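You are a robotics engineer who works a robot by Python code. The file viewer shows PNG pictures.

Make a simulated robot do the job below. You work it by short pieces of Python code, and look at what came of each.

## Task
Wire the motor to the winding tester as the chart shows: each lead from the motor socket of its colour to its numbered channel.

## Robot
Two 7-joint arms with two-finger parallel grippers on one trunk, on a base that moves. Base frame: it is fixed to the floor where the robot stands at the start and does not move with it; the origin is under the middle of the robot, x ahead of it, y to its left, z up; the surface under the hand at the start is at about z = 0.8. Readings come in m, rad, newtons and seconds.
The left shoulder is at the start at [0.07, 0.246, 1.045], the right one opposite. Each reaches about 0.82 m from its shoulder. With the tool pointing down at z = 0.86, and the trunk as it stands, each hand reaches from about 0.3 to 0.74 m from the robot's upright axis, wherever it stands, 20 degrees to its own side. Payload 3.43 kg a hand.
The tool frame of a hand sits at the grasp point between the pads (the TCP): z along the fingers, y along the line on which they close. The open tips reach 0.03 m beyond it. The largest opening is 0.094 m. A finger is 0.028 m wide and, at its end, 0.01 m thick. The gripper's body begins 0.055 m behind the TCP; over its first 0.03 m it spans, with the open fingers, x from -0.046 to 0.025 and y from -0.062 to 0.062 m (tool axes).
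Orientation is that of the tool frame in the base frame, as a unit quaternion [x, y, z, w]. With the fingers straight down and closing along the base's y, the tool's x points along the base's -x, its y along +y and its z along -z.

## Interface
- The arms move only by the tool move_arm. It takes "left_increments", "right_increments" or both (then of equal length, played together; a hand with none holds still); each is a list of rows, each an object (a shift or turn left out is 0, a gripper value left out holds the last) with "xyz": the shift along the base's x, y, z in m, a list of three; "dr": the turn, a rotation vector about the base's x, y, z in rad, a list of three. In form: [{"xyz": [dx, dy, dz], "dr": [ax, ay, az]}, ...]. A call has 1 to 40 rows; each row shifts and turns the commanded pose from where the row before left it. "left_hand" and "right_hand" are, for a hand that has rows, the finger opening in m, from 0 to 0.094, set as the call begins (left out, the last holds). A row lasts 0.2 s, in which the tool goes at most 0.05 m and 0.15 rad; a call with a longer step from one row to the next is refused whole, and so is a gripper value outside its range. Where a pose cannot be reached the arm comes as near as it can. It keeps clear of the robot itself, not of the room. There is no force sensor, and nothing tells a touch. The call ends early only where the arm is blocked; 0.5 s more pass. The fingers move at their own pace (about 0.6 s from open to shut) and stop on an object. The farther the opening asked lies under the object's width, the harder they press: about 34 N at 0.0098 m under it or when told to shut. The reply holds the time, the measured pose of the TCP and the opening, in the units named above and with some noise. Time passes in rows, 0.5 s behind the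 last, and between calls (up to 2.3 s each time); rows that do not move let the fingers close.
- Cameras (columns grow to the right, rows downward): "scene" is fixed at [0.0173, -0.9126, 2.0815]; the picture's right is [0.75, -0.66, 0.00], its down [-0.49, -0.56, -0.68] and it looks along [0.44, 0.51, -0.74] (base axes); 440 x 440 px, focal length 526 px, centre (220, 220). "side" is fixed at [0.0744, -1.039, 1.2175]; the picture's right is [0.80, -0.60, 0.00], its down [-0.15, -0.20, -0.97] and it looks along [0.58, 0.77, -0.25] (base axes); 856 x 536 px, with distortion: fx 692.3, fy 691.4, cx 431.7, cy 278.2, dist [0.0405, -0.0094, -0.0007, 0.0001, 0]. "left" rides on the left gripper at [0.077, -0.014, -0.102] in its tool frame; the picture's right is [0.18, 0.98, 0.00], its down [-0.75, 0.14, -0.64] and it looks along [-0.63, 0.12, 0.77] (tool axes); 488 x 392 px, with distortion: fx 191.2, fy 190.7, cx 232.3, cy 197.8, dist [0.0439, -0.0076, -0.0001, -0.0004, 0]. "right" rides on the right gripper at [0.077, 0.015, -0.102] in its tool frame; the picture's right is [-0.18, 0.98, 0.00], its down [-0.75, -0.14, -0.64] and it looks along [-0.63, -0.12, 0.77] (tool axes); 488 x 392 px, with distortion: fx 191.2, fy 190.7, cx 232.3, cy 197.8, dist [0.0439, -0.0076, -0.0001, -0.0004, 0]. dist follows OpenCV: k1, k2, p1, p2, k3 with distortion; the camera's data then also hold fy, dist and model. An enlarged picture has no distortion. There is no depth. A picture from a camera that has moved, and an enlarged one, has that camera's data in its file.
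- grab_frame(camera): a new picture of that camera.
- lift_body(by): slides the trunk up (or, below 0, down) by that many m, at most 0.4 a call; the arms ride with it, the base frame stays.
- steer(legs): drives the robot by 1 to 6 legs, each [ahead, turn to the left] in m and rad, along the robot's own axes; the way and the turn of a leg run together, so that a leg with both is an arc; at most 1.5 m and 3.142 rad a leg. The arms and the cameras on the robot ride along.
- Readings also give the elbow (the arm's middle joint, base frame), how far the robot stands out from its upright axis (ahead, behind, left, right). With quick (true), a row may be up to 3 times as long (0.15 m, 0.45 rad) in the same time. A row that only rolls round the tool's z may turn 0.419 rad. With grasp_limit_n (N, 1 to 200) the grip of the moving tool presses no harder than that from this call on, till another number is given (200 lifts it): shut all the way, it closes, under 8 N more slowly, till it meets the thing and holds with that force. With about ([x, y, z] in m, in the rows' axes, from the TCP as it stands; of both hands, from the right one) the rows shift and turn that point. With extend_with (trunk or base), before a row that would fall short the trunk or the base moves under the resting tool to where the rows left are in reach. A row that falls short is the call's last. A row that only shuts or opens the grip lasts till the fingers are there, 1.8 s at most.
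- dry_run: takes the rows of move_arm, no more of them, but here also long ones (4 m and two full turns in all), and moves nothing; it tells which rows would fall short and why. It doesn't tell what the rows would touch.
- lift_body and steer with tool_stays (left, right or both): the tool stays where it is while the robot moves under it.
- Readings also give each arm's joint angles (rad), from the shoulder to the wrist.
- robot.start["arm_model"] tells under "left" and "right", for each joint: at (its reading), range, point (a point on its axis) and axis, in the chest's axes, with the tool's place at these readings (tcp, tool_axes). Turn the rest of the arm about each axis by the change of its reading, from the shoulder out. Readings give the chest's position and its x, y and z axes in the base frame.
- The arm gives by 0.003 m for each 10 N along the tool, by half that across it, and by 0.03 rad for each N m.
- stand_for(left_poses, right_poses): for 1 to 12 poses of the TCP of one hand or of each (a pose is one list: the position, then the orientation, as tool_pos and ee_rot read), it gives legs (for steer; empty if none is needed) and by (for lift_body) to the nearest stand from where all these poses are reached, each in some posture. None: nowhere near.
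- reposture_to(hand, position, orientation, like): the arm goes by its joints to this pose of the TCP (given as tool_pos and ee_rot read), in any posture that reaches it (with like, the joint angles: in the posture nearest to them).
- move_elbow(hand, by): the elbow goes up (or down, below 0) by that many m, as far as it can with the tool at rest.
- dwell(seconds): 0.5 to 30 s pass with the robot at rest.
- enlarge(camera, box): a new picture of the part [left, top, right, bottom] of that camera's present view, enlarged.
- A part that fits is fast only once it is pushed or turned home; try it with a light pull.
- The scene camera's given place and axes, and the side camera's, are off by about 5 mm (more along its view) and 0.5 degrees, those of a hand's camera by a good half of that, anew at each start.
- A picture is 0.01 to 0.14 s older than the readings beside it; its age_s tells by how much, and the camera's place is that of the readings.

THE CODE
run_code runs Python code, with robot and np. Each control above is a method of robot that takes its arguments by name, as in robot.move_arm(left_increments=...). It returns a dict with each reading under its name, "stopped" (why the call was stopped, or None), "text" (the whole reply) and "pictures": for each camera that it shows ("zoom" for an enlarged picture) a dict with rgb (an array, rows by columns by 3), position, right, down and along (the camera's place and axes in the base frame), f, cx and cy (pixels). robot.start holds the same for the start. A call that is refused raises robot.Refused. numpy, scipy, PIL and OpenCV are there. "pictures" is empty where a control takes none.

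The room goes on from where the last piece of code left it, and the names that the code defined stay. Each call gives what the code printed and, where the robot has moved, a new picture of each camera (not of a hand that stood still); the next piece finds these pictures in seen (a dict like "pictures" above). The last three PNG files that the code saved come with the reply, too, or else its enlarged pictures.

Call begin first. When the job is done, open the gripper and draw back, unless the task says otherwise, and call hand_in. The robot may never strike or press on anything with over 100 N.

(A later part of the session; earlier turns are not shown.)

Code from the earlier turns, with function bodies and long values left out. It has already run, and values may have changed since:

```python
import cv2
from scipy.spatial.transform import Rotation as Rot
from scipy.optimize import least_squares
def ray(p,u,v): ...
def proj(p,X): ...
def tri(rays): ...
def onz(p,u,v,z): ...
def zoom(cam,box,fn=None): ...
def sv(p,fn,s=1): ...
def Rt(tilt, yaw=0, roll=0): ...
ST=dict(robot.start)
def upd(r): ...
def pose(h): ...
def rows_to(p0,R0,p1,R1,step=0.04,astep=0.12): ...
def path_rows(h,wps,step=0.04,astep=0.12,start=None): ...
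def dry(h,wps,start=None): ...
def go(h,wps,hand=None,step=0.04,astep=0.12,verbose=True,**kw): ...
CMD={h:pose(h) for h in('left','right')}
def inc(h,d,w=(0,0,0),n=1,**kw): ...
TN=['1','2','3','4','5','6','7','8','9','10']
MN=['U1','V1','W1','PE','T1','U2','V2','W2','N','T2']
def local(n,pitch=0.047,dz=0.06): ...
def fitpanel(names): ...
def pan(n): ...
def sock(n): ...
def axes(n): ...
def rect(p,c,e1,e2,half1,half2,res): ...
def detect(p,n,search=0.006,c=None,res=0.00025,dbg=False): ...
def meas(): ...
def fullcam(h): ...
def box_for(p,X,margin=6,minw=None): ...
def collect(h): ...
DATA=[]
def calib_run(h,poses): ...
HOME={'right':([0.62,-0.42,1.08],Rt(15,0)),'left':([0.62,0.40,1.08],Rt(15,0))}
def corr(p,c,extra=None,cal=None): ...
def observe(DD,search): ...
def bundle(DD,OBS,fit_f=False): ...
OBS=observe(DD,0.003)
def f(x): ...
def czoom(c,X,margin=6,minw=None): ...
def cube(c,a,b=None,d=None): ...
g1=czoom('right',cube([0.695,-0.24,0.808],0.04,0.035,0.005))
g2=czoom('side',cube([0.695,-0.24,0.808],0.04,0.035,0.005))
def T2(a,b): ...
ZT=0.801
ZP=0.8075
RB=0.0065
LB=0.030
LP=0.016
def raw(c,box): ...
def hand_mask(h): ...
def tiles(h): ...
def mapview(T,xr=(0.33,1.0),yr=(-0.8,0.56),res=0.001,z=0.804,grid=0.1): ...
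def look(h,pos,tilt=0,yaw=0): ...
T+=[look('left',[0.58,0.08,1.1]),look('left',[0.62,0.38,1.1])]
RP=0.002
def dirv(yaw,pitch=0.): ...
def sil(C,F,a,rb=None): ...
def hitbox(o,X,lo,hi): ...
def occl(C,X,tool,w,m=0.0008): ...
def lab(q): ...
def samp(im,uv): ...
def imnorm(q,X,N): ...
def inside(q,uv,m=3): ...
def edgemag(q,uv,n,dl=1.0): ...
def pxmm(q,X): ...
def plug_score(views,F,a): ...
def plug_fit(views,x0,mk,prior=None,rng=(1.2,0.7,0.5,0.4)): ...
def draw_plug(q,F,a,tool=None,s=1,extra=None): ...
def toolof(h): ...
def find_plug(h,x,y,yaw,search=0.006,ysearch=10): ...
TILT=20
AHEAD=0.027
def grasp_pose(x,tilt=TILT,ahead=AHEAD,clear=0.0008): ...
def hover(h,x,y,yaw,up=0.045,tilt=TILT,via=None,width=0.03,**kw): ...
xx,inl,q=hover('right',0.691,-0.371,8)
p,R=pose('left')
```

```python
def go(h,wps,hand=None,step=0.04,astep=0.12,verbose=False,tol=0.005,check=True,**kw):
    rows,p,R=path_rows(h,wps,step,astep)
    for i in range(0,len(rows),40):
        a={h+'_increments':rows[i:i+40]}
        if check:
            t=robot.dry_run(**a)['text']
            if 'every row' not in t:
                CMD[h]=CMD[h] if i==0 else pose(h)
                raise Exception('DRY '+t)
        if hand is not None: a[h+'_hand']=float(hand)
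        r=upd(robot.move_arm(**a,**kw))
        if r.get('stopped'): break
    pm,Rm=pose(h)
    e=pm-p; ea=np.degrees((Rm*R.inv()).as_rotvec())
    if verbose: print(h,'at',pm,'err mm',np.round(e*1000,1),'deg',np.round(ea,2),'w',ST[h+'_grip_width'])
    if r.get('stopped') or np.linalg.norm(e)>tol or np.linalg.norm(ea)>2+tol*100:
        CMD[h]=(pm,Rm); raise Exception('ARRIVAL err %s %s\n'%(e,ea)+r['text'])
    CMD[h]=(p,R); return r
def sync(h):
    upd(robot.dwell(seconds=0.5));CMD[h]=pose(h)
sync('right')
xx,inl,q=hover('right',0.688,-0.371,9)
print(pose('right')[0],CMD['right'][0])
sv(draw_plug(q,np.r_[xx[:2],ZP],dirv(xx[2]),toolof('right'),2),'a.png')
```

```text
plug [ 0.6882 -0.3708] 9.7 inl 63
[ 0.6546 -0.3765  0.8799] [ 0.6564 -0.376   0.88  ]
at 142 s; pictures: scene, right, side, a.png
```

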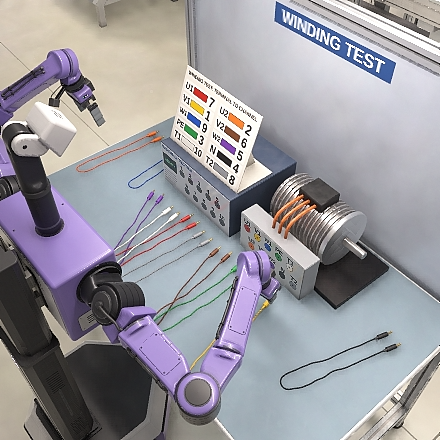

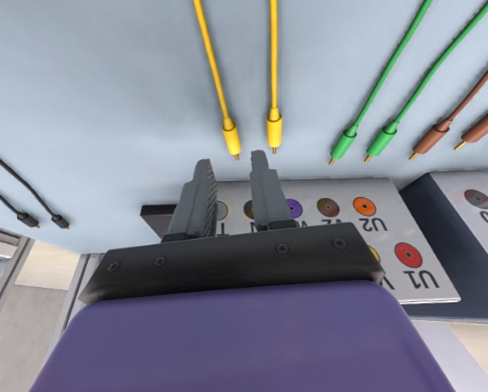

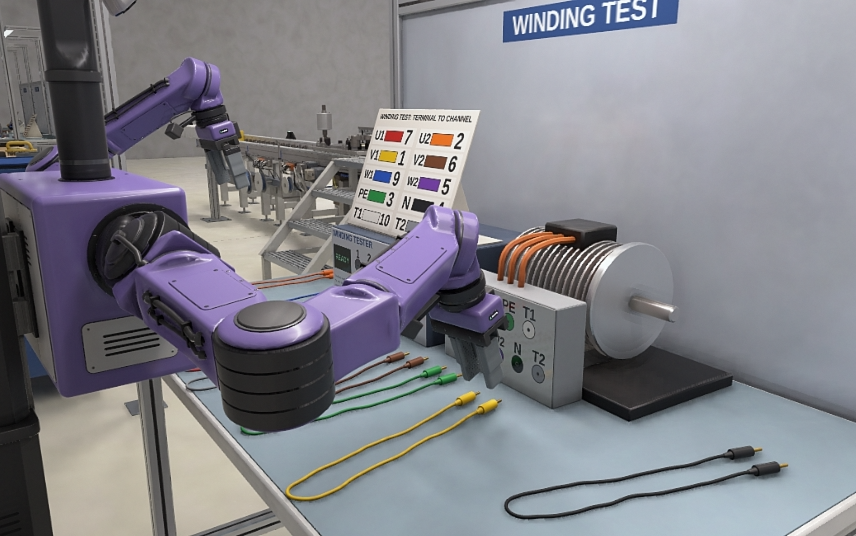

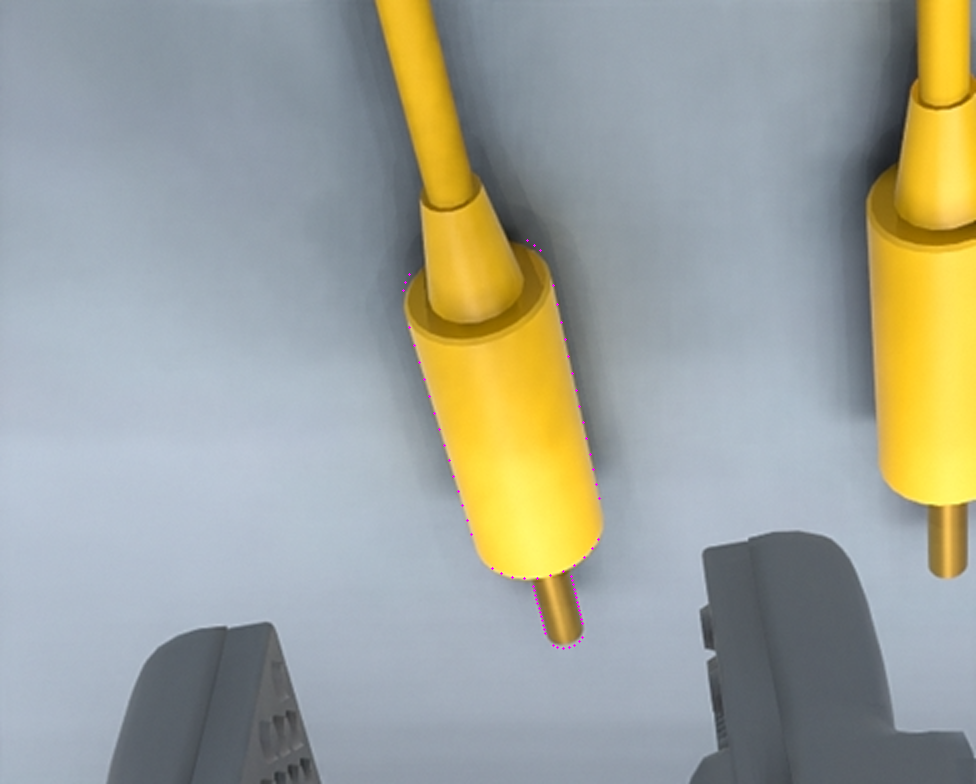

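```python
def grip(h,w,**kw):
    r=upd(robot.move_arm(**{h+'_increments':[dict(xyz=[0,0,0])]*2,h+'_hand':float(w)},**kw));return ST[h+'_grip_width']
def pick(h,xx,tilt=TILT,lift=0.04,ahead=AHEAD):
    p,R=grasp_pose(xx,tilt,ahead)
    go(h,[(p+[0,0,0.012],R)],step=0.015)
    go(h,[(p,R)],step=0.004,verbose=True)
    w=grip(h,0.0);upd(robot.dwell(seconds=0.5));w=ST[h+'_grip_width']
    pm,Rm=pose(h);g=dict(F=Rm.inv().apply(np.r_[xx[:2],ZP]-pm),a=Rm.inv().apply(dirv(xx[2])));g['F'][1]=0;g['a'][1]=0;g['a']/=np.linalg.norm(g['a'])
    HELD[h]=g;print('grip width',w,'elbow',ST[h+'_elbow'])
    if not 0.008<w<0.015: raise Exception('bad grip')
    if lift: go(h,[(p+[0,0,lift],R)],step=0.015)
    print('width after lift',ST[h+'_grip_width'])
HELD={}
pick('right',xx);upd(robot.dwell(seconds=0.5))
h='right';pm,Rm=pose(h);F=pm+Rm.apply(HELD[h]['F']);a=Rm.apply(HELD[h]['a'])
Xb=np.vstack([cube(F+a*0.016,0.008),cube(F-a*0.036,0.008)])
q1=czoom(h,Xb);q2=czoom('side',Xb)
sv(draw_plug(q1,F,a,toolof(h),2),'a.png');sv(draw_plug(q2,F,a,toolof(h)),'b.png')
```

```text
right at [ 0.6609 -0.3753  0.8359] err mm [-0.7  0.   0.9] deg [-0.2  -0.25  0.14] w 0.0302
grip width 0.0114 elbow [0.2955, -0.5321, 1.013]
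width after lift 0.0114
at 147 s; pictures: scene, right, side, a.png, b.png
```

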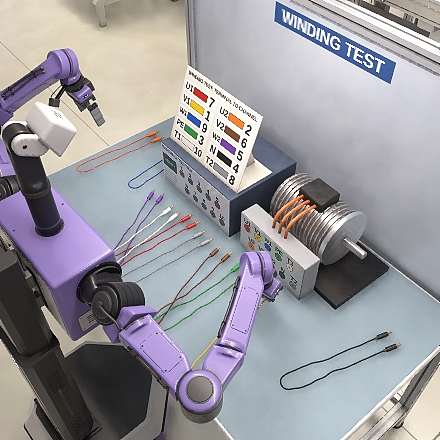

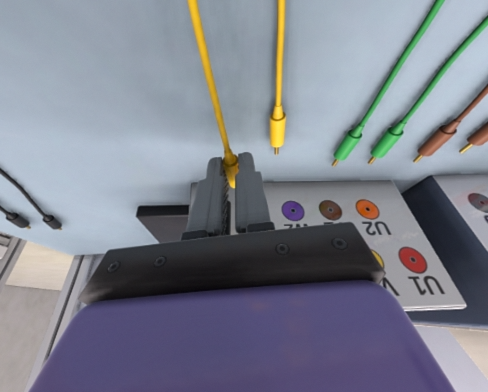

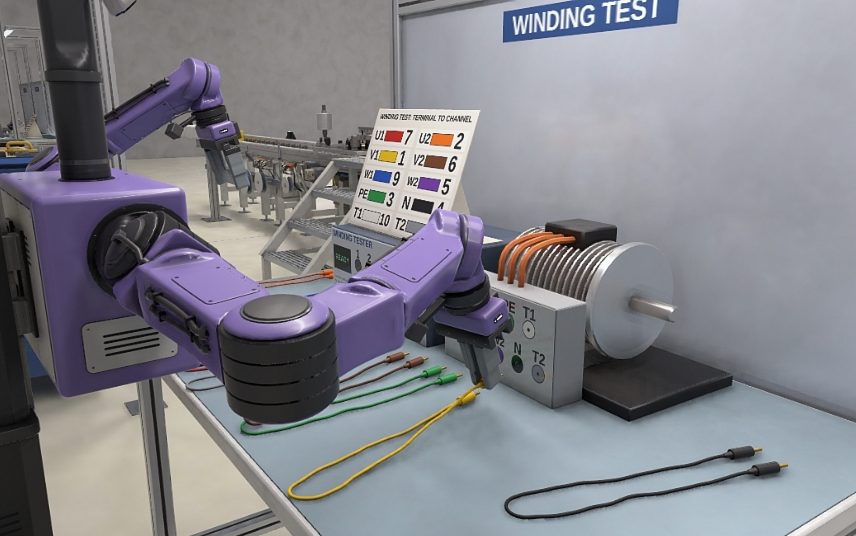

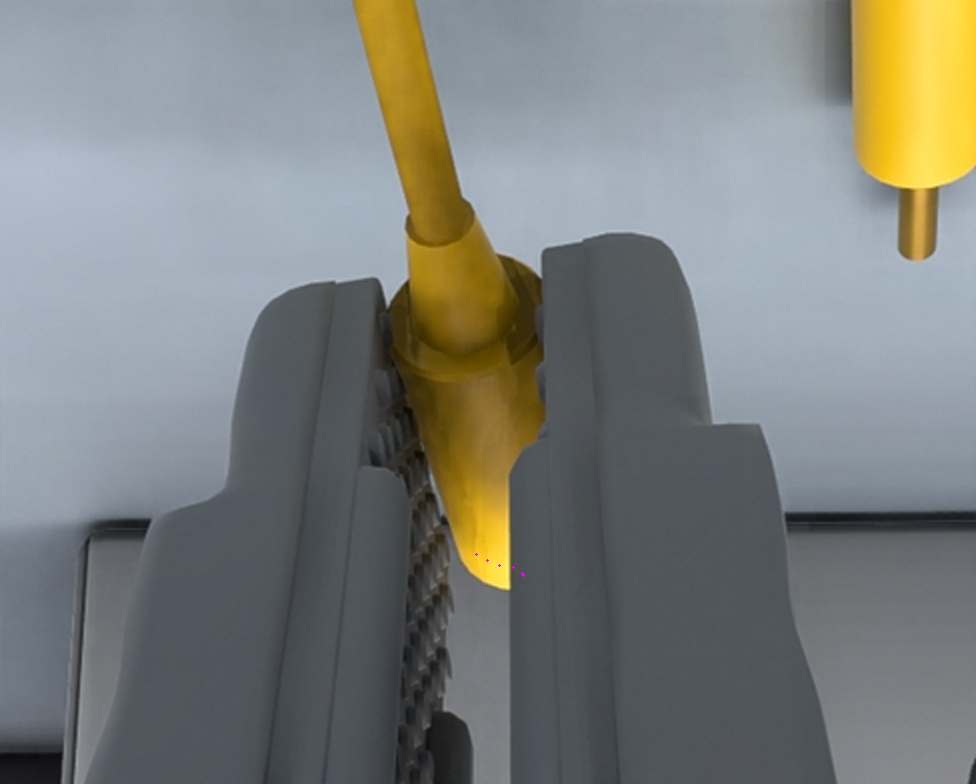

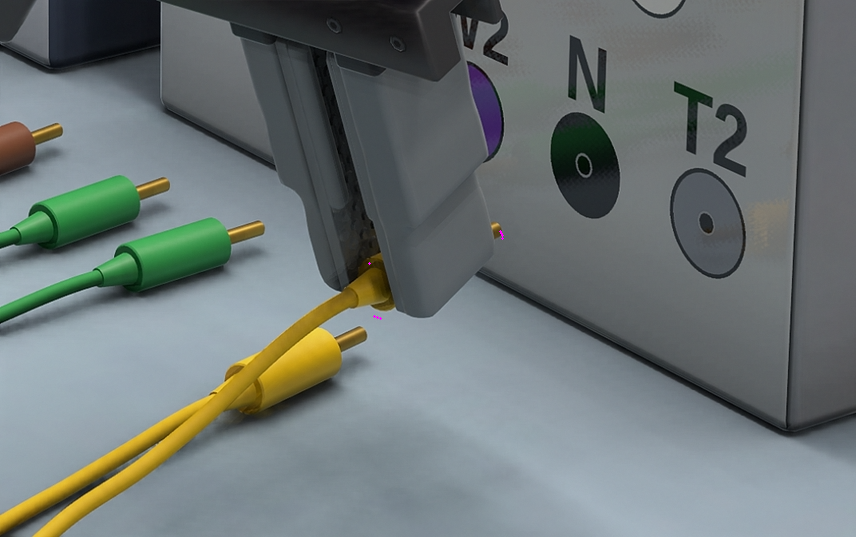

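```python
DIM=dict(rb=0.0065,lb=0.030,lp=0.016,rp=0.002,c1=0.0043,c2=0.0027,lc=0.010)
def sil(C,F,a,D=None):
    D=D or DIM;rb,lb,lp,rp=D['rb'],D['lb'],D['lp'],D['rp']
    w=C-F;wa=w@a;u=w-wa*a;d=np.linalg.norm(u);u=u/d;n=np.cross(a,u);X=[];N=[];W=[]
    def side(ss,rs,wt,k=0):
        ss=np.asarray(ss);rs=np.broadcast_to(rs,ss.shape);c=np.clip((rs+k*(wa-ss))/d,-0.9,0.9)
        for sg in(-1,1):
            e=c[:,None]*u+sg*np.sqrt(1-c*c)[:,None]*n
            X.append(F+ss[:,None]*a+rs[:,None]*e);N.append(e);W.append(np.full(len(ss),wt))
    def rim(s,r,sg,t,out,wt):
        t=np.asarray(t)[:,None];e=sg*u*np.cos(t)+n*np.sin(t)
        X.append(F+s*a+r*e);N.append(e+out*0.3*a*np.cos(t));W.append(np.full(len(t),wt))
    side(np.linspace(-lb+0.002,-0.002,14),rb,1)
    s0=0.001+(max(0,-wa)/d)*rb
    side(np.linspace(min(s0,lp-0.004),lp-0.001,12),rp,1.5)
    sg=1 if wa<0 else -1
    rim(-0.0003,rb-0.0001,sg,np.linspace(-1.2,1.2,13),1,1);rim(lp-0.0002,rp-0.0001,sg,np.linspace(-1.1,1.1,7),1,1.5)
    sg=1 if wa+lb>0 else -1
    rim(-lb+0.0003,rb-0.0001,sg,[-1.35,-1.2,-1.05,-0.9,0.9,1.05,1.2,1.35],-1,0.7)
    f=np.linspace(0.55,0.92,5);side(-lb-f*D['lc'],D['c1']+f*(D['c2']-D['c1']),0.8,(D['c1']-D['c2'])/D['lc'])
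    return np.vstack(X),np.vstack(N),np.concatenate(W)
def occl(C,X,tool,w,m=0.0006):
    p,R=tool;Ri=R.inv();o=Ri.apply(C-p);Y=Ri.apply(X-p);hit=np.zeros(len(X),bool)
    for sg in(-1,1):
        for (x0,z0,z1,y0,y1) in((-0.0148,0.0,0.030,0.0003,0.0105),(-0.0148,-0.055,0.008,0.0003,0.017),(-0.0148,-0.055,-0.012,0.0003,0.021),(0.012,-0.055,0.009,-0.0024,0.005)):
            ys=sorted([sg*(w/2+y0),sg*(w/2+y1+m)]);hit|=hitbox(o,Y,[x0-m,ys[0],z0],[0.0148+m,ys[1],z1+m])
    hit|=hitbox(o,Y,[-0.027,-0.064,-0.2],[0.027,0.064,-0.052]);return hit
# fit the plug's dimensions on the free plugs already pictured
def fitdims(views,x0):
    keys=list(DIM);x=np.r_[x0,[DIM[k] for k in keys]]
    mk=lambda x:(x[:3],dirv(x[3],x[4]),dict(zip(keys,x[5:])))
    for w in(1.0,0.6,0.4):
        F,a,D=mk(x);M=[]
        for q in views:
            X,N,W=sil(q['position'],F,a,D);uv,n=imnorm(q,X,N);k=pxmm(q,F)
            t=np.arange(-w*k-1,w*k+1.01,0.25);g=edgemag(q,uv[:,None]+t[None,:,None]*n[:,None],n[:,None]);j=g.argmax(1);M.append((q,uv+t[j][:,None]*n,n))
        f=lambda x:np.concatenate([((proj(q,sil(q['position'],*mk(x))[0])-e)*n).sum(1) for q,e,n in M])
        x=least_squares(f,x,loss='cauchy',f_scale=0.6,x_scale=1e-3).x
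    print(x[:3],np.degrees(x[3:5]),{k:round(v*1000,2) for k,v in zip(keys,x[5:])},np.median(abs(f(x))));return mk(x)
A=fitdims([g1,g2],[0.7055,-0.2595,0.8076,0.0,0]);B=fitdims([g1,g2],[0.7053,-0.2205,0.8075,0.087,0])
# radius of the socket discs
print(np.mean([detect(corr(z,DATA[i]['h']),n,0.003)['R'] for i,z,n,uv in OBS[:40]]))
```

```text
[ 0.706  -0.2592  0.8073] [ 1.4589 -0.458 ] {'rb': np.float64(6.44), 'lb': np.float64(29.4), 'lp': np.float64(15.8), 'rp': np.float64(1.49), 'c1': np.float64(1.89), 'c2': np.float64(1.88), 'lc': np.float64(31.76)} 0.33287148820393153
[ 0.7056 -0.2204  0.8072] [ 5.673  -0.5209] {'rb': np.float64(6.39), 'lb': np.float64(30.5), 'lp': np.float64(15.14), 'rp': np.float64(1.7), 'c1': np.float64(4.44), 'c2': np.float64(1.7), 'lc': np.float64(15.04)} 0.378126952876704
0.013543037506876878
at 147 s; pictures: none, as the robot has not moved
```

```python
DIM.update(rb=0.0064,lp=0.0157,rp=0.0018,c1=0.0043,c2=0.0026);LP=0.0157;RD=0.01354
TH=np.arange(72)*2*np.pi/72
def ringpts(names):
    X=[];N=[]
    for n in names:
        nx,ny,nz=axes(n);e=np.outer(np.cos(TH),ny)+np.outer(np.sin(TH),nz);X.append(sock(n)+RD*e);N.append(e)
    return np.vstack(X),np.vstack(N)
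def shiftcam(q,x):
    o=dict(q);M=Rot.from_rotvec(x[3:6]).as_matrix();o.update(position=q['position']+x[:3],right=M@q['right'],down=M@q['down'],along=M@q['along']);return o
def gray(q):
    if 'g' not in q: q['g']=cv2.GaussianBlur(q['rgb'].astype(np.float32).mean(2),(0,0),0.7)
    return q['g']
def ring_pnp(qs,tool,names,search=0.003,x0=None,sp=0.003,sr=0.0012):
    X0,N0=ringpts(names);S=[]
    for q in qs:
        gray(q);ok=((X0-q['position'])@q['along']>0.05)&inside(q,proj(q,X0),8)
        if tool: ok&=~occl(q['position'],X0,tool[0],tool[1],0.0015)
        S.append((q,X0[ok],N0[ok]))
    x=np.zeros(6) if x0 is None else np.array(x0)
    def sc(x):
        s=0
        for q,X,N in S:
            if len(X)==0: continue
            qq=shiftcam(q,x);s+=np.clip(samp(q['g'],proj(qq,X+N*0.0005))-samp(q['g'],proj(qq,X-N*0.0005)),-25,25).sum()
        return s
    if search:
        g=np.arange(-search,search+1e-6,0.0006);x=max([x+np.r_[0,a,b,0,0,0] for a in g for b in g],key=sc)
    for w in(0.0012,0.0007,0.0004):
        M=[]
        for q,X,N in S:
            if len(X)==0: continue
            qq=shiftcam(q,x);t=np.arange(-w-0.0002,w+0.00021,0.00005)
            P=X[:,None]+t[None,:,None]*N[:,None];v=samp(q['g'],proj(qq,P.reshape(-1,3)).reshape(len(X),len(t),2))[...,0]
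            d=v[:,4:]-v[:,:-4];j=d.argmax(1);dm=d.max(1);ok=(j>0)&(j<d.shape[1]-1)&(dm>3)
            e=proj(qq,P[np.arange(len(X)),j+2]);tg=proj(qq,X+np.cross(N,[1,0,0])*1e-4)-proj(qq,X);n=np.stack([tg[:,1],-tg[:,0]],1);n/=np.linalg.norm(n,axis=1)[:,None]
            M.append((q,X[ok],e[ok],n[ok]))
        def f(x): return np.concatenate([((proj(shiftcam(q,x),X)-e)*n).sum(1)/0.4 for q,X,e,n in M if len(X)]+[x[:3]/sp,x[3:]/sr])
        s=least_squares(f,x,loss='cauchy',x_scale=1e-3,max_nfev=15);x=s.x
    r=f(x)[:-6];return x,int((abs(r)<1.5).sum()),len(r)
def shifttool(tool,q,x):
    (p,R),w=tool;M=Rot.from_rotvec(x[3:6]);return ((q['position']+x[:3]+M.apply(p-q['position']),M*R),w)
def near(n,k=0.075): return [m for m in(TN if n in TN else MN) if np.linalg.norm(sock(m)-sock(n))<k]
def held_fit(h,tool,views,first):
    (p,R),w=tool;g=HELD[h];pit0=np.arctan2(g['a'][2],-g['a'][0])
    def mk(x): return p+R.apply(x[:3]),R.apply([-np.cos(x[3])*np.cos(x[4]),np.sin(x[4]),np.sin(x[3])*np.cos(x[4])])
    x0=np.r_[g['F'],pit0,np.arcsin(g['a'][1])];V=[(q,tool) for q in views]
    xs=x0
    if first:
        a=g['a'];up=np.array([-a[2],0,a[0]])
        c=[x0+np.r_[a*u+up*v,np.radians(t),0] for u in np.arange(-0.003,0.0031,0.00075) for v in np.arange(-0.003,0.0031,0.00075) for t in(-4,-2,0,2,4)]
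        xs=max(c,key=lambda x:plug_score(V,*mk(x)))
    sg=np.array([0.003,0.0005,0.003,0.06,0.012]) if first else np.array([0.0006,0.0003,0.0006,0.012,0.006])
    x,inl=plug_fit(V,xs,mk,prior=lambda x:(x-x0)/sg,rng=(0.9,0.6,0.4) if first else (0.7,0.4))
    return x,inl,mk(x)
def setheld(h,x): HELD[h]=dict(F=x[:3].copy(),a=np.array([-np.cos(x[3])*np.cos(x[4]),np.sin(x[4]),np.sin(x[3])*np.cos(x[4])]))
VIS={}
def measure(h,n,first=False,side=True,update=True,fit=True,search=0.003):
    upd(robot.dwell(seconds=0.5));tool=toolof(h);(p,R),w=tool
    f=corr(fullcam(h),h);nx,ny,nz=axes(n);c=sock(n)
    names=near(n,0.10)
    Xr=np.array([c+ny*a+nz*b for a in(-0.062,0.062) for b in((-0.016,0.03) if n in TN[5:]+MN[5:] else (-0.076,0.016))])
    qr=raw(h,box_for(f,Xr,2))
    xc,ni,nt=ring_pnp([qr],tool,names,search)
    tool=shifttool(tool,qr,xc);(p,R),w=tool;F=p+R.apply(HELD[h]['F']);a=R.apply(HELD[h]['a']);inl=None
    VIS.update(qr=shiftcam(qr,xc),names=names,tool=tool,q1=None,q2=None)
    if fit:
        Xb=np.vstack([cube(F+a*0.016,0.008),cube(F-a*0.04,0.008)])
        q1=shiftcam(raw(h,box_for(f,Xb,2)),xc);views=[q1];VIS['q1']=q1
        if side: VIS['q2']=czoom('side',Xb);views.append(VIS['q2'])
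        x,inl,(F,a)=held_fit(h,tool,views,first)
        if update: setheld(h,x)
    tip=F+a*LP;B=np.array([nx,ny,nz]);e=B@(tip-c);al=B@a
    VIS.update(F=F,a=a,n=n)
    print(f'{n}: tip mm {np.round(e*1000,2)} ang y,z {np.round(np.degrees(al[1:]),1)} rings {ni}/{nt} dcam {np.round(xc[:3]*1000,1)} plug {inl} inhand {np.round((R.inv().apply(F-p))*1000,1)}')
    return dict(e=e,al=al,ni=ni,inl=inl,F=F,a=a,tool=tool,xc=xc)
def show(fn='a.png'):
    V=VIS;ex=ringpts(V['names'])[0][::3];ims=[draw_plug(V['qr'],V['F'],V['a'],V['tool'],1,ex)]
    if V['q1']: ims.append(draw_plug(V['q1'],V['F'],V['a'],V['tool']))
    if V['q2']:
        im=draw_plug(V['q2'],V['F'],V['a'],V['tool'],1,np.vstack([ex,sock(V['n'])]));u,v=proj(V['q2'],V['F']-V['a']*0.012)[0]
        u=int(np.clip(u-200,0,im.shape[1]-400));v=int(np.clip(v-196,0,im.shape[0]-392));ims.append(im[v:v+392,u:u+400])
    sv(np.hstack(ims),fn)
def pose_for(h,n,gap):
    nx,ny,nz=axes(n);g=HELD[h];pit=np.degrees(np.arctan2(g['a'][2],-g['a'][0]))
    R=Rt(pit,np.degrees(pan(n)[3]));return sock(n)-nx*gap-R.apply(g['F']+g['a']*LP),R
print(HELD,pose_for('right','T2',0.012))
go('right',[pose_for('right','T2',0.012)],step=0.02)
m=measure('right','T2',first=True);m=measure('right','T2');show()
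```

```text
{'right': {'F': array([-0.0161,  0.    ,  0.036 ]), 'a': array([-0.9384,  0.    ,  0.3456])}} (array([ 0.6937, -0.3919,  0.8741]), Rotation.from_matrix(array([[-0.9364,  0.0646,  0.3449],
                            [ 0.0606,  0.9979, -0.0223],
                            [-0.3456,  0.    , -0.9384]])))
T2: tip mm [-11.84  -0.84   0.14] ang y,z [0.1 0.4] rings 57/57 dcam [-1.4 -0.2  0.1] plug [30, 35] inhand [-17.7   0.7  35.2]
T2: tip mm [-11.7   -0.88   0.13] ang y,z [0.1 0.4] rings 55/57 dcam [-1.4 -0.2  0.1] plug [30, 35] inhand [-17.7   0.6  35.3]
at 149 s; pictures: scene, right, side, a.png
```

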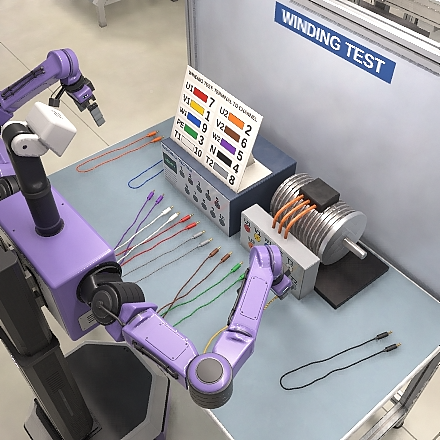

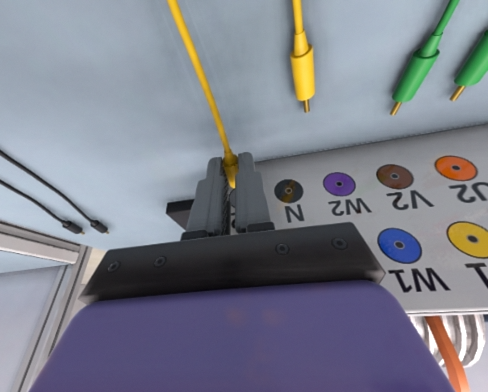

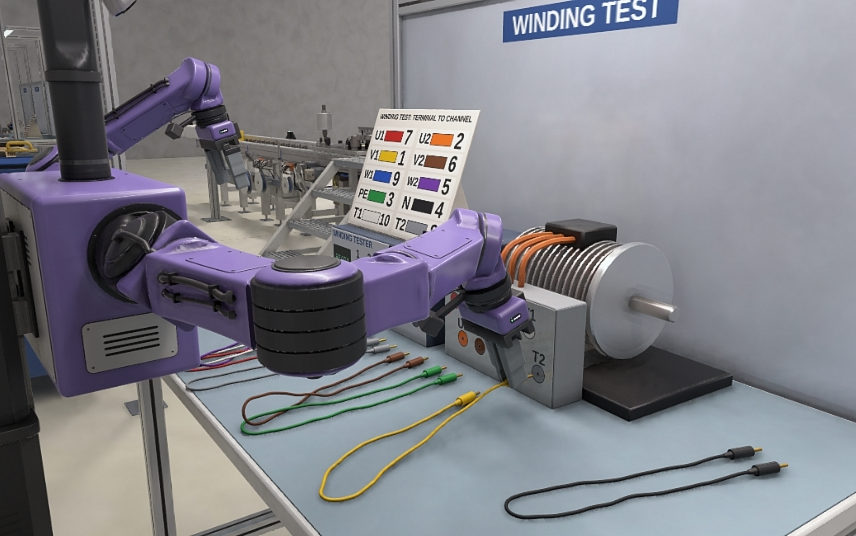

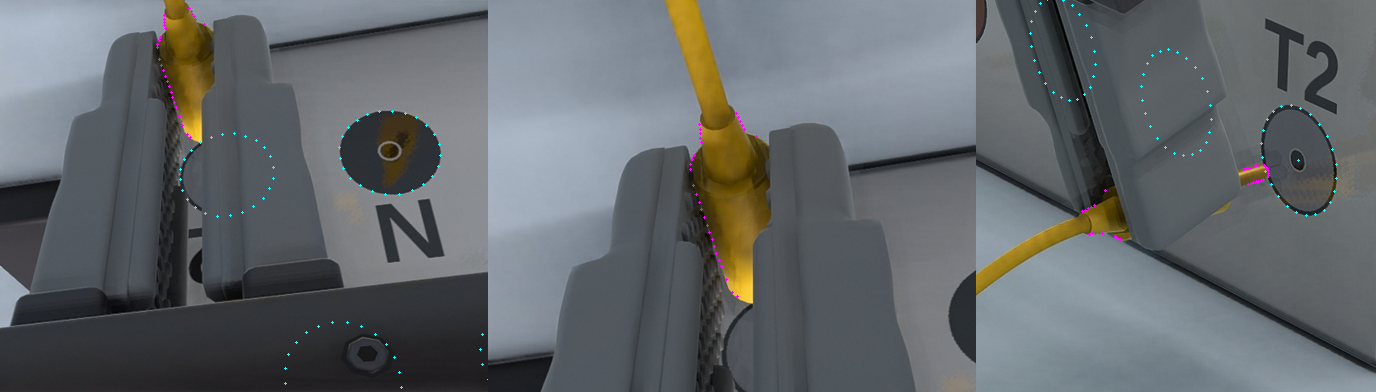

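```python
def heldpose(h,F,yaw):
    g=HELD[h];pit=np.degrees(np.arctan2(g['a'][2],-g['a'][0]));R=Rt(pit,yaw);return np.array(F)-R.apply(g['F']),R
def place(h,x,y,yaw,via=None,zc=0.05,up=0.05):
    p,R=heldpose(h,[x,y,ZP+0.001],yaw)
    go(h,(via or [])+[(p+[0,0,zc],R)],step=0.025)
    go(h,[(p+[0,0,0.01],R)],step=0.015);go(h,[(p,R)],step=0.004)
    grip(h,0.026);HELD.pop(h)
    go(h,[(p+[0,0,up],R)],step=0.02)
p,R=CMD['right']
place('right',0.74,-0.585,-18,via=[(p+[-0.015,0,0.01],R)])
xx,inl,q=hover('right',0.684,-0.332,10,search=0.008)
sv(draw_plug(q,np.r_[xx[:2],ZP],dirv(xx[2]),toolof('right')),'a.png')
```

```text
plug [ 0.6814 -0.3317] 6.5 inl 86
at 158 s; pictures: scene, right, side, a.png
```

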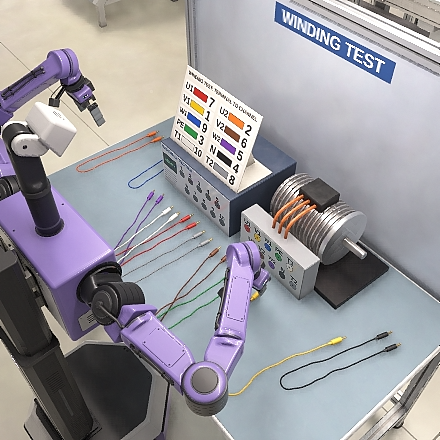

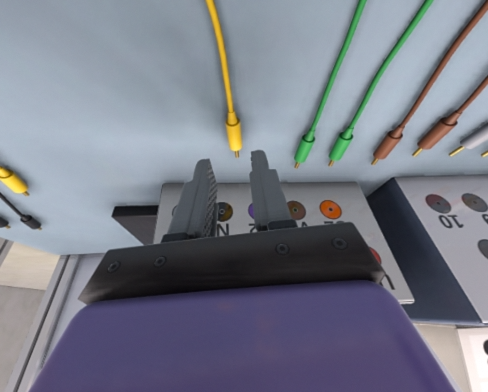

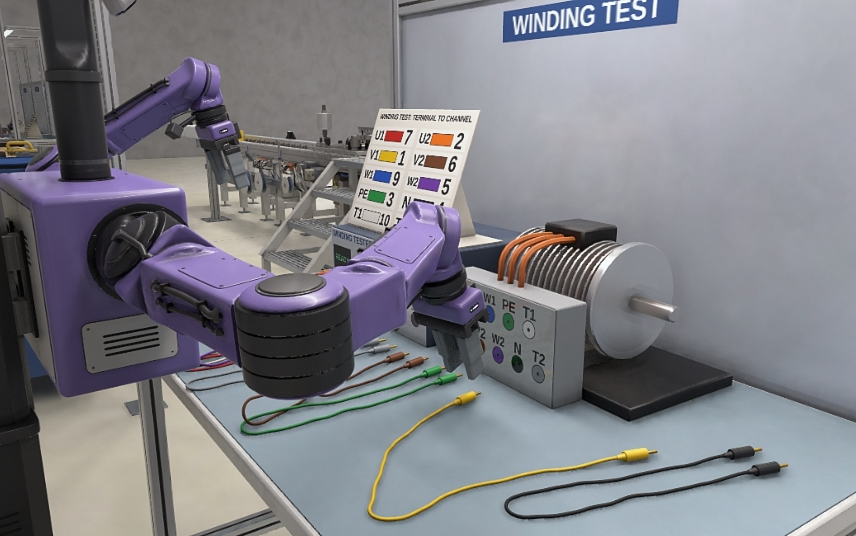

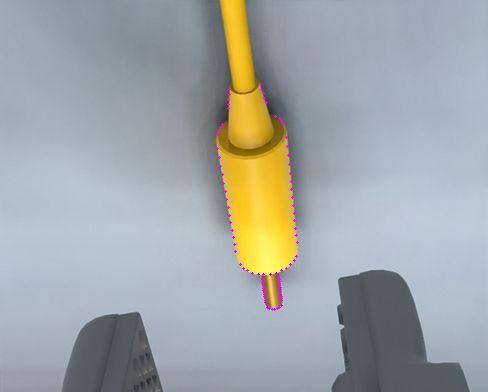

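```python
Y0={'right':0.0006,'left':0.0}
def pick(h,xx,tilt=TILT,lift=0.04,ahead=AHEAD):
    p,R=grasp_pose(xx,tilt,ahead);p=p-R.apply([0,Y0[h],0])
    go(h,[(p+[0,0,0.012],R)],step=0.015)
    go(h,[(p,R)],step=0.004);e=pose(h)[0]-p
    w=grip(h,0.0);upd(robot.dwell(seconds=0.5));w=ST[h+'_grip_width']
    g=dict(F=R.inv().apply(np.r_[xx[:2],ZP+0.0005]-p-e/2),a=R.inv().apply(dirv(xx[2])));g['F'][1]=Y0[h];g['a'][1]=0;g['a']/=np.linalg.norm(g['a'])
    HELD[h]=g
    if not 0.009<w<0.0135: raise Exception('bad grip %s'%w)
    if lift: go(h,[(p+[0,0,lift],R)],step=0.015)
    print('picked: err',np.round(e*1000,1),'w',w,ST[h+'_grip_width'],'elbow',ST[h+'_elbow'],'chest z',ST['chest position'][2])
def showfind(h,xx,q,fn='a.png'): sv(draw_plug(q,np.r_[xx[:2],ZP],dirv(xx[2]),toolof(h)),fn)
pick('right',xx)
place('right',0.745,-0.543,-15,via=[heldpose('right',[0.70,-0.50,ZP+0.05],-10)])
xx,inl,q=hover('right',0.706,-0.259,1,via=[([0.68,-0.50,0.92],Rt(20,-10))])
assert inl>55
pick('right',xx)
place('right',0.695,-0.505,-25,via=[heldpose('right',[0.68,-0.40,ZP+0.05],-15)])
xx,inl,q=hover('right',0.705,-0.2205,5,search=0.008);showfind('right',xx,q)
```

```text
picked: err [-0.  -2.8 -1.9] w 0.0115 0.0115 elbow [0.3149, -0.5353, 1.0385] chest z 1.0423
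plug [ 0.7068 -0.2605] 0.9 inl 90
picked: err [-1.  -2.1 -0.1] w 0.0117 0.0117 elbow [0.3937, -0.5112, 1.1042] chest z 1.042
plug [ 0.704  -0.2142] 0.6 inl 15
at 186 s; pictures: scene, right, side, a.png
```

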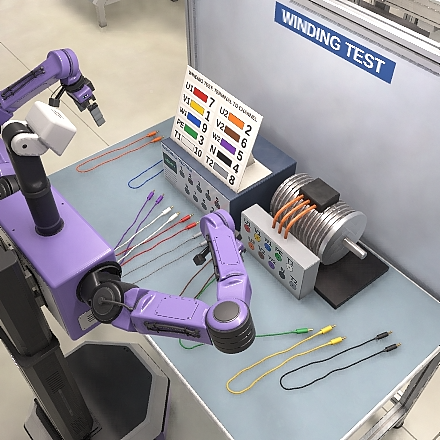

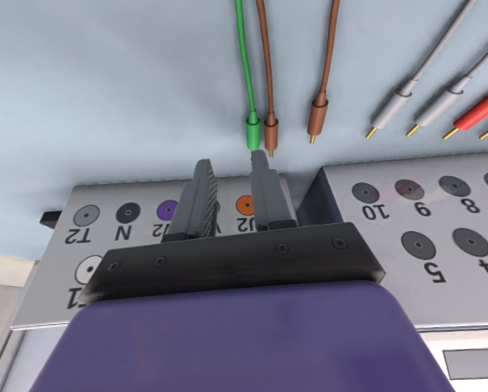

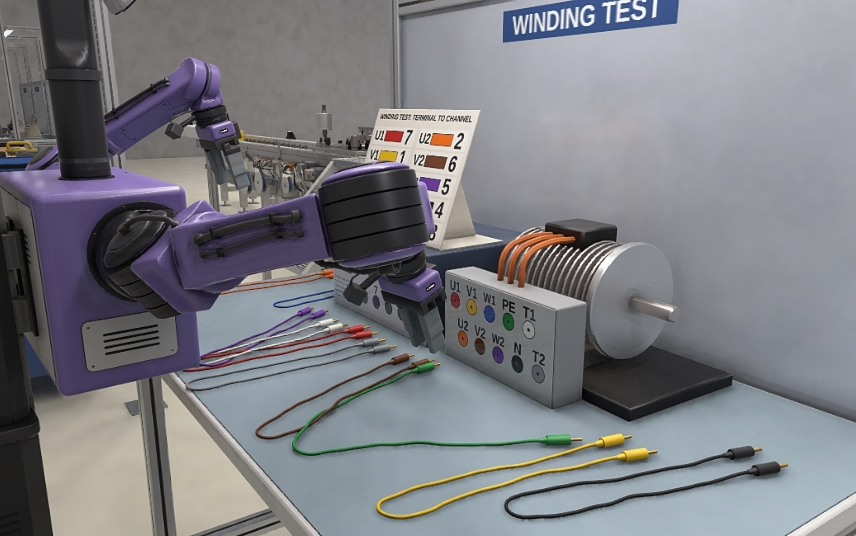

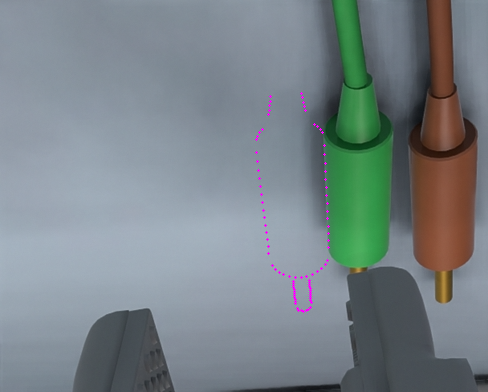

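```python
go('right',[([0.66,-0.22,0.95],Rt(10,0))])
T=[look('right',[0.62,-0.22,0.98],0),look('right',[0.52,-0.26,1.0],-15)]
sv(mapview(T,xr=(0.35,0.78),yr=(-0.6,0.05),res=0.0006,grid=0.05),'a.png')
```

```text
at 191 s; pictures: scene, right, side, a.png
```

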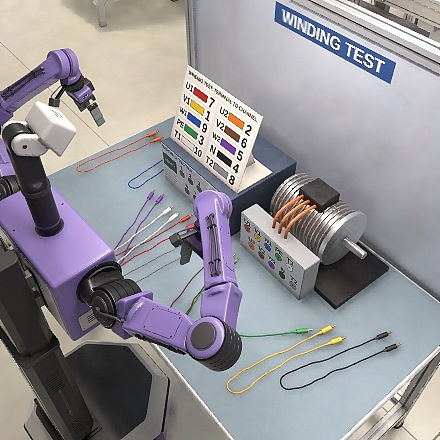

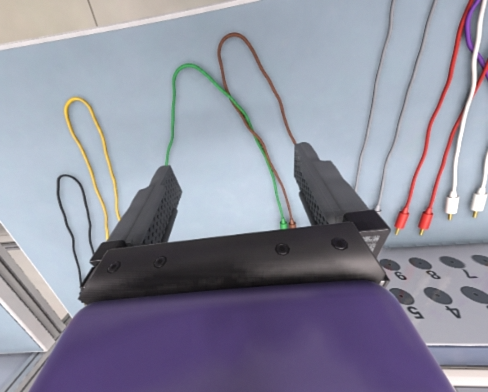

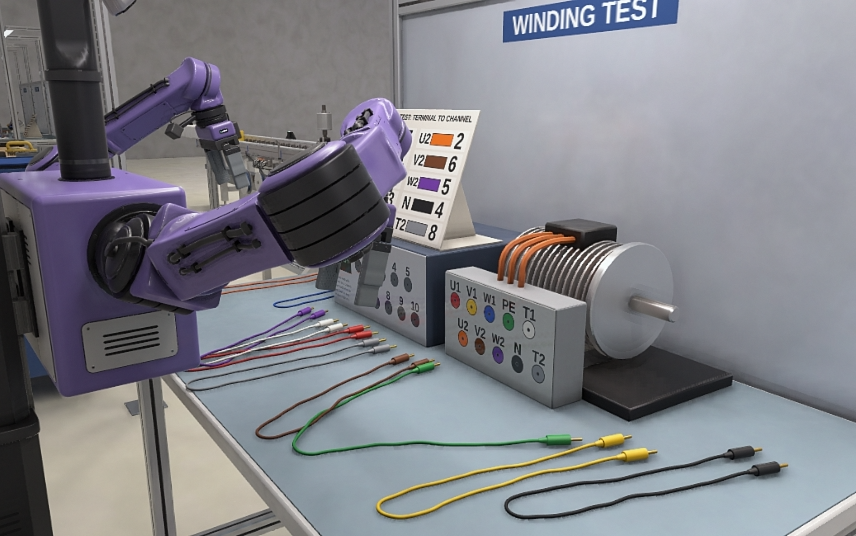

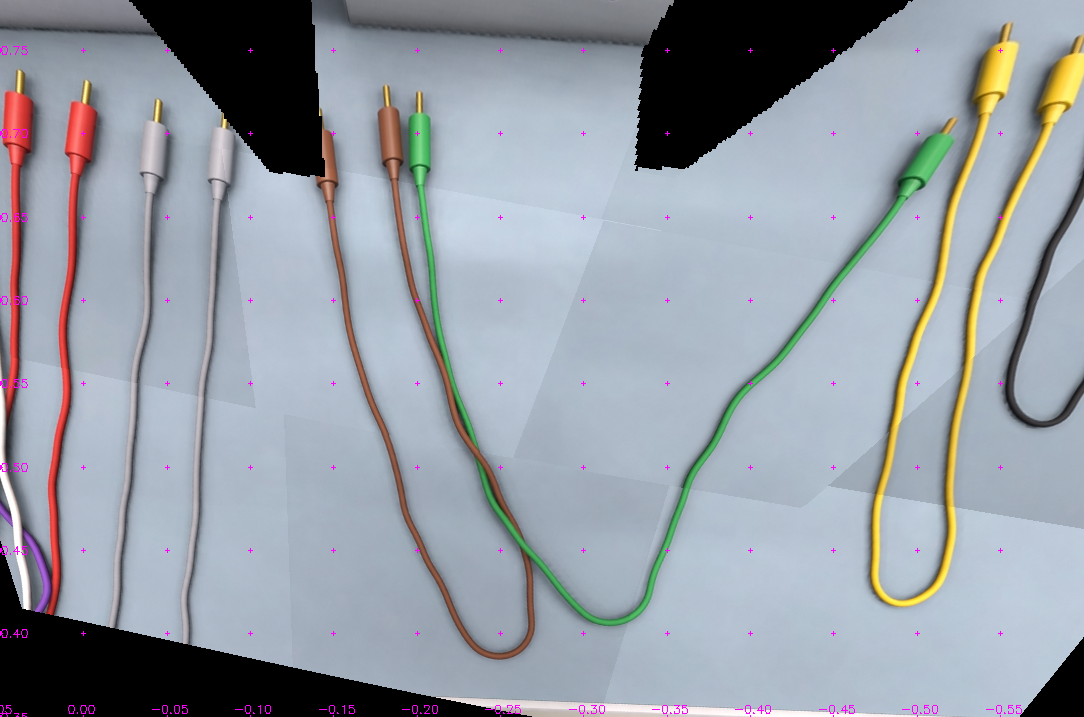

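```python
def localmap(h,cx,cy,hx=0.06,hy=0.06,z=0.805,res=0.0002,grid=0.01,pts=None):
    q=czoom(h,cube([cx,cy,z],hx,hy,0.002),margin=1)
    im=rect(q,np.array([cx,cy,z]),np.array([0,-1.,0]),np.array([-1.,0,0]),hy,hx,res).copy()
    px=lambda x,y:(int(round((cy+hy-y)/res)),int(round((cx+hx-x)/res)))
    for x in np.arange(np.ceil((cx-hx)/grid)*grid,cx+hx,grid):
        cv2.putText(im,'%.2f'%x,(0,px(x,0)[1]+4),0,0.4,(255,0,255),1)
        for y in np.arange(np.ceil((cy-hy)/grid)*grid,cy+hy,grid): cv2.drawMarker(im,px(x,y),(255,0,255),0,5,1)
    for y in np.arange(np.ceil((cy-hy)/grid)*grid,cy+hy,grid): cv2.putText(im,'%.2f'%y,(px(0,y)[0]-18,im.shape[0]-4),0,0.35,(255,0,255),1)
    for P in (pts or []): cv2.polylines(im,[np.array([px(*p[:2]) for p in P])],True,(255,255,0),1)
    return im
def footprint(p,R,w):
    return [[p+R.apply([x,sg*y,0.03]) for x,y in((-0.0145,w/2),(0.0145,w/2),(0.0145,w/2+0.01),(-0.0145,w/2+0.01))] for sg in(-1,1)]
def tip_pose(x,y,yaw,tilt,clear=0.0005):
    R=Rt(tilt,yaw);t=np.radians(tilt);return np.array([x,y,ZT+clear+0.0145*abs(np.sin(t))])-R.apply([0,0,0.03]),R
pp,RR=tip_pose(0.657,-0.184,7,4)
go('right',[([0.62,-0.2,0.95],Rt(5,5)),(pp+[-0.0,0,0.05],RR)],hand=0.012);upd(robot.dwell(seconds=0.5))
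sv(localmap('right',0.67,-0.185,0.055,0.05,pts=footprint(pp,RR,0.012)),'a.png')
```

```text
at 193 s; pictures: scene, right, side, a.png
```

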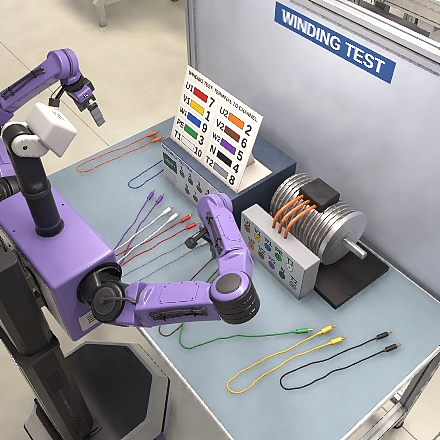

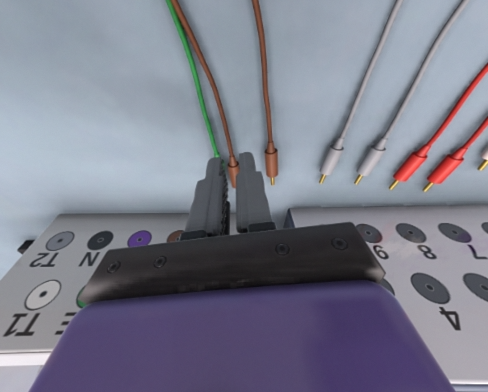

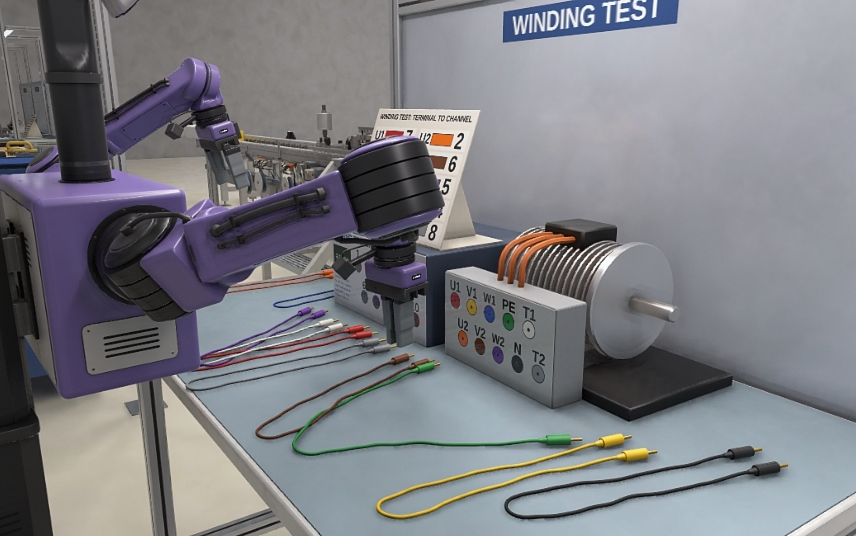

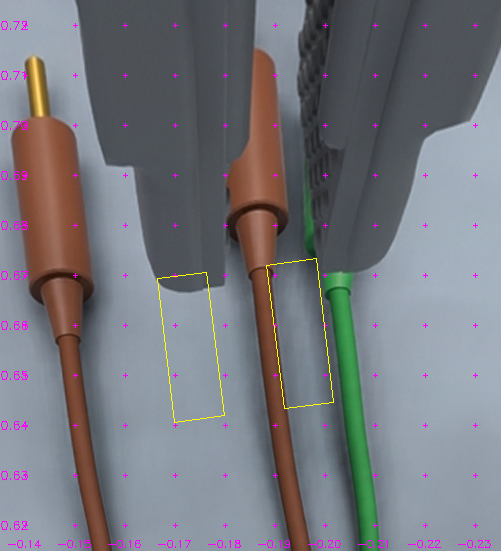

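```python
def nudge(h,d,n=2):
    p,R=CMD[h];d=np.array(d,float);return go(h,[(p+d,R)],step=max(np.linalg.norm(d)/n,1e-6)*1.0001,check=False,tol=0.008)
def settle(h,p,tol=0.0012,it=3,mask=(1,1,1)):
    for i in range(it):
        e=(p-pose(h)[0])*np.array(mask)
        if np.linalg.norm(e)<tol: break
        nudge(h,e*0.6)
    return (pose(h)[0]-p)*1000
pp,RR=tip_pose(0.655,-0.186,7,4)
go('right',[(pp+[0,0,0.012],RR)],step=0.015);print(settle('right',pp+[0,0,0.012]))
nudge('right',[0,0,-0.012],4);print((pose('right')[0]-pp)*1000)
a1=czoom('right',cube([0.655,-0.186,0.805],0.03,0.03,0.005));sv(a1,'a.png')
print(grip('right',0.0));nudge('right',[0,0,0.035],4);print(ST['right_grip_width'])
```

```text
[-1.0229 -0.545   0.0616]
[-1.3229 -1.245   2.6616]
0.0032
0.0032
at 197 s; pictures: scene, right, side, a.png
```

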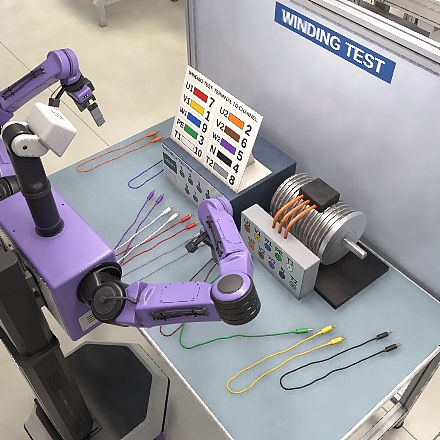

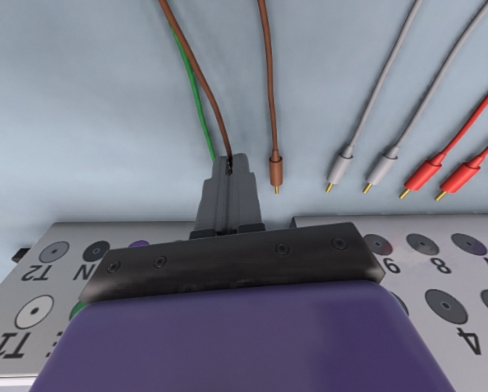

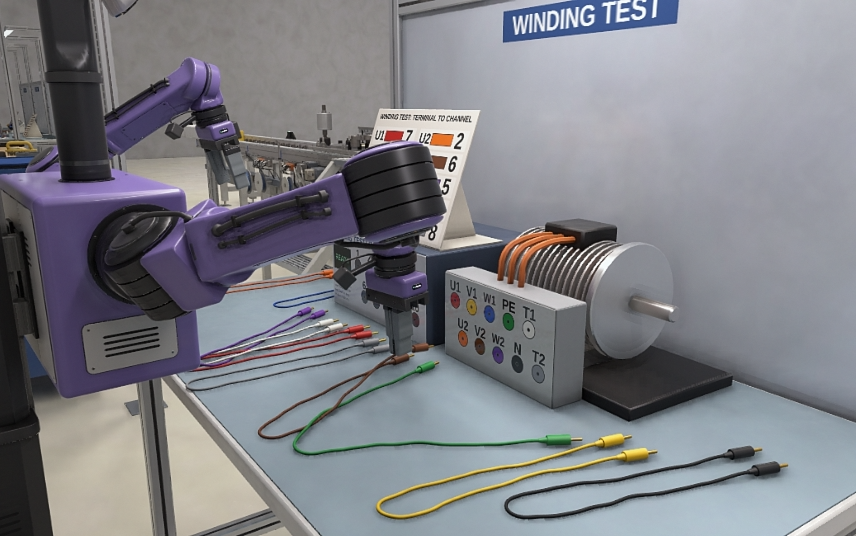

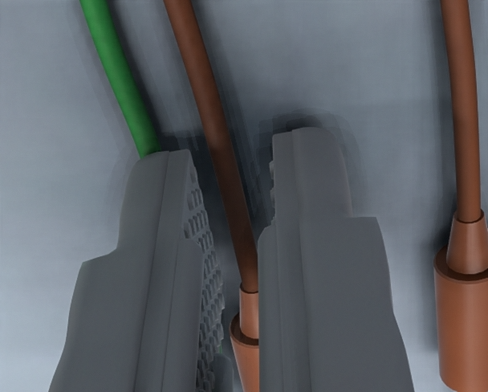

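```python
p,R=CMD['right']
go('right',[(p+[-0.005,-0.11,0],Rt(4,-8))],step=0.02)
nudge('right',[0,0,-0.032],5);grip('right',0.02);nudge('right',[0,0,0.05],3)
xx,inl,q=hover('right',0.709,-0.202,2,search=0.01);showfind('right',xx,q)
```

```text
plug [ 0.6884 -0.1936] 7.9 inl 13
at 205 s; pictures: scene, right, side, a.png
```

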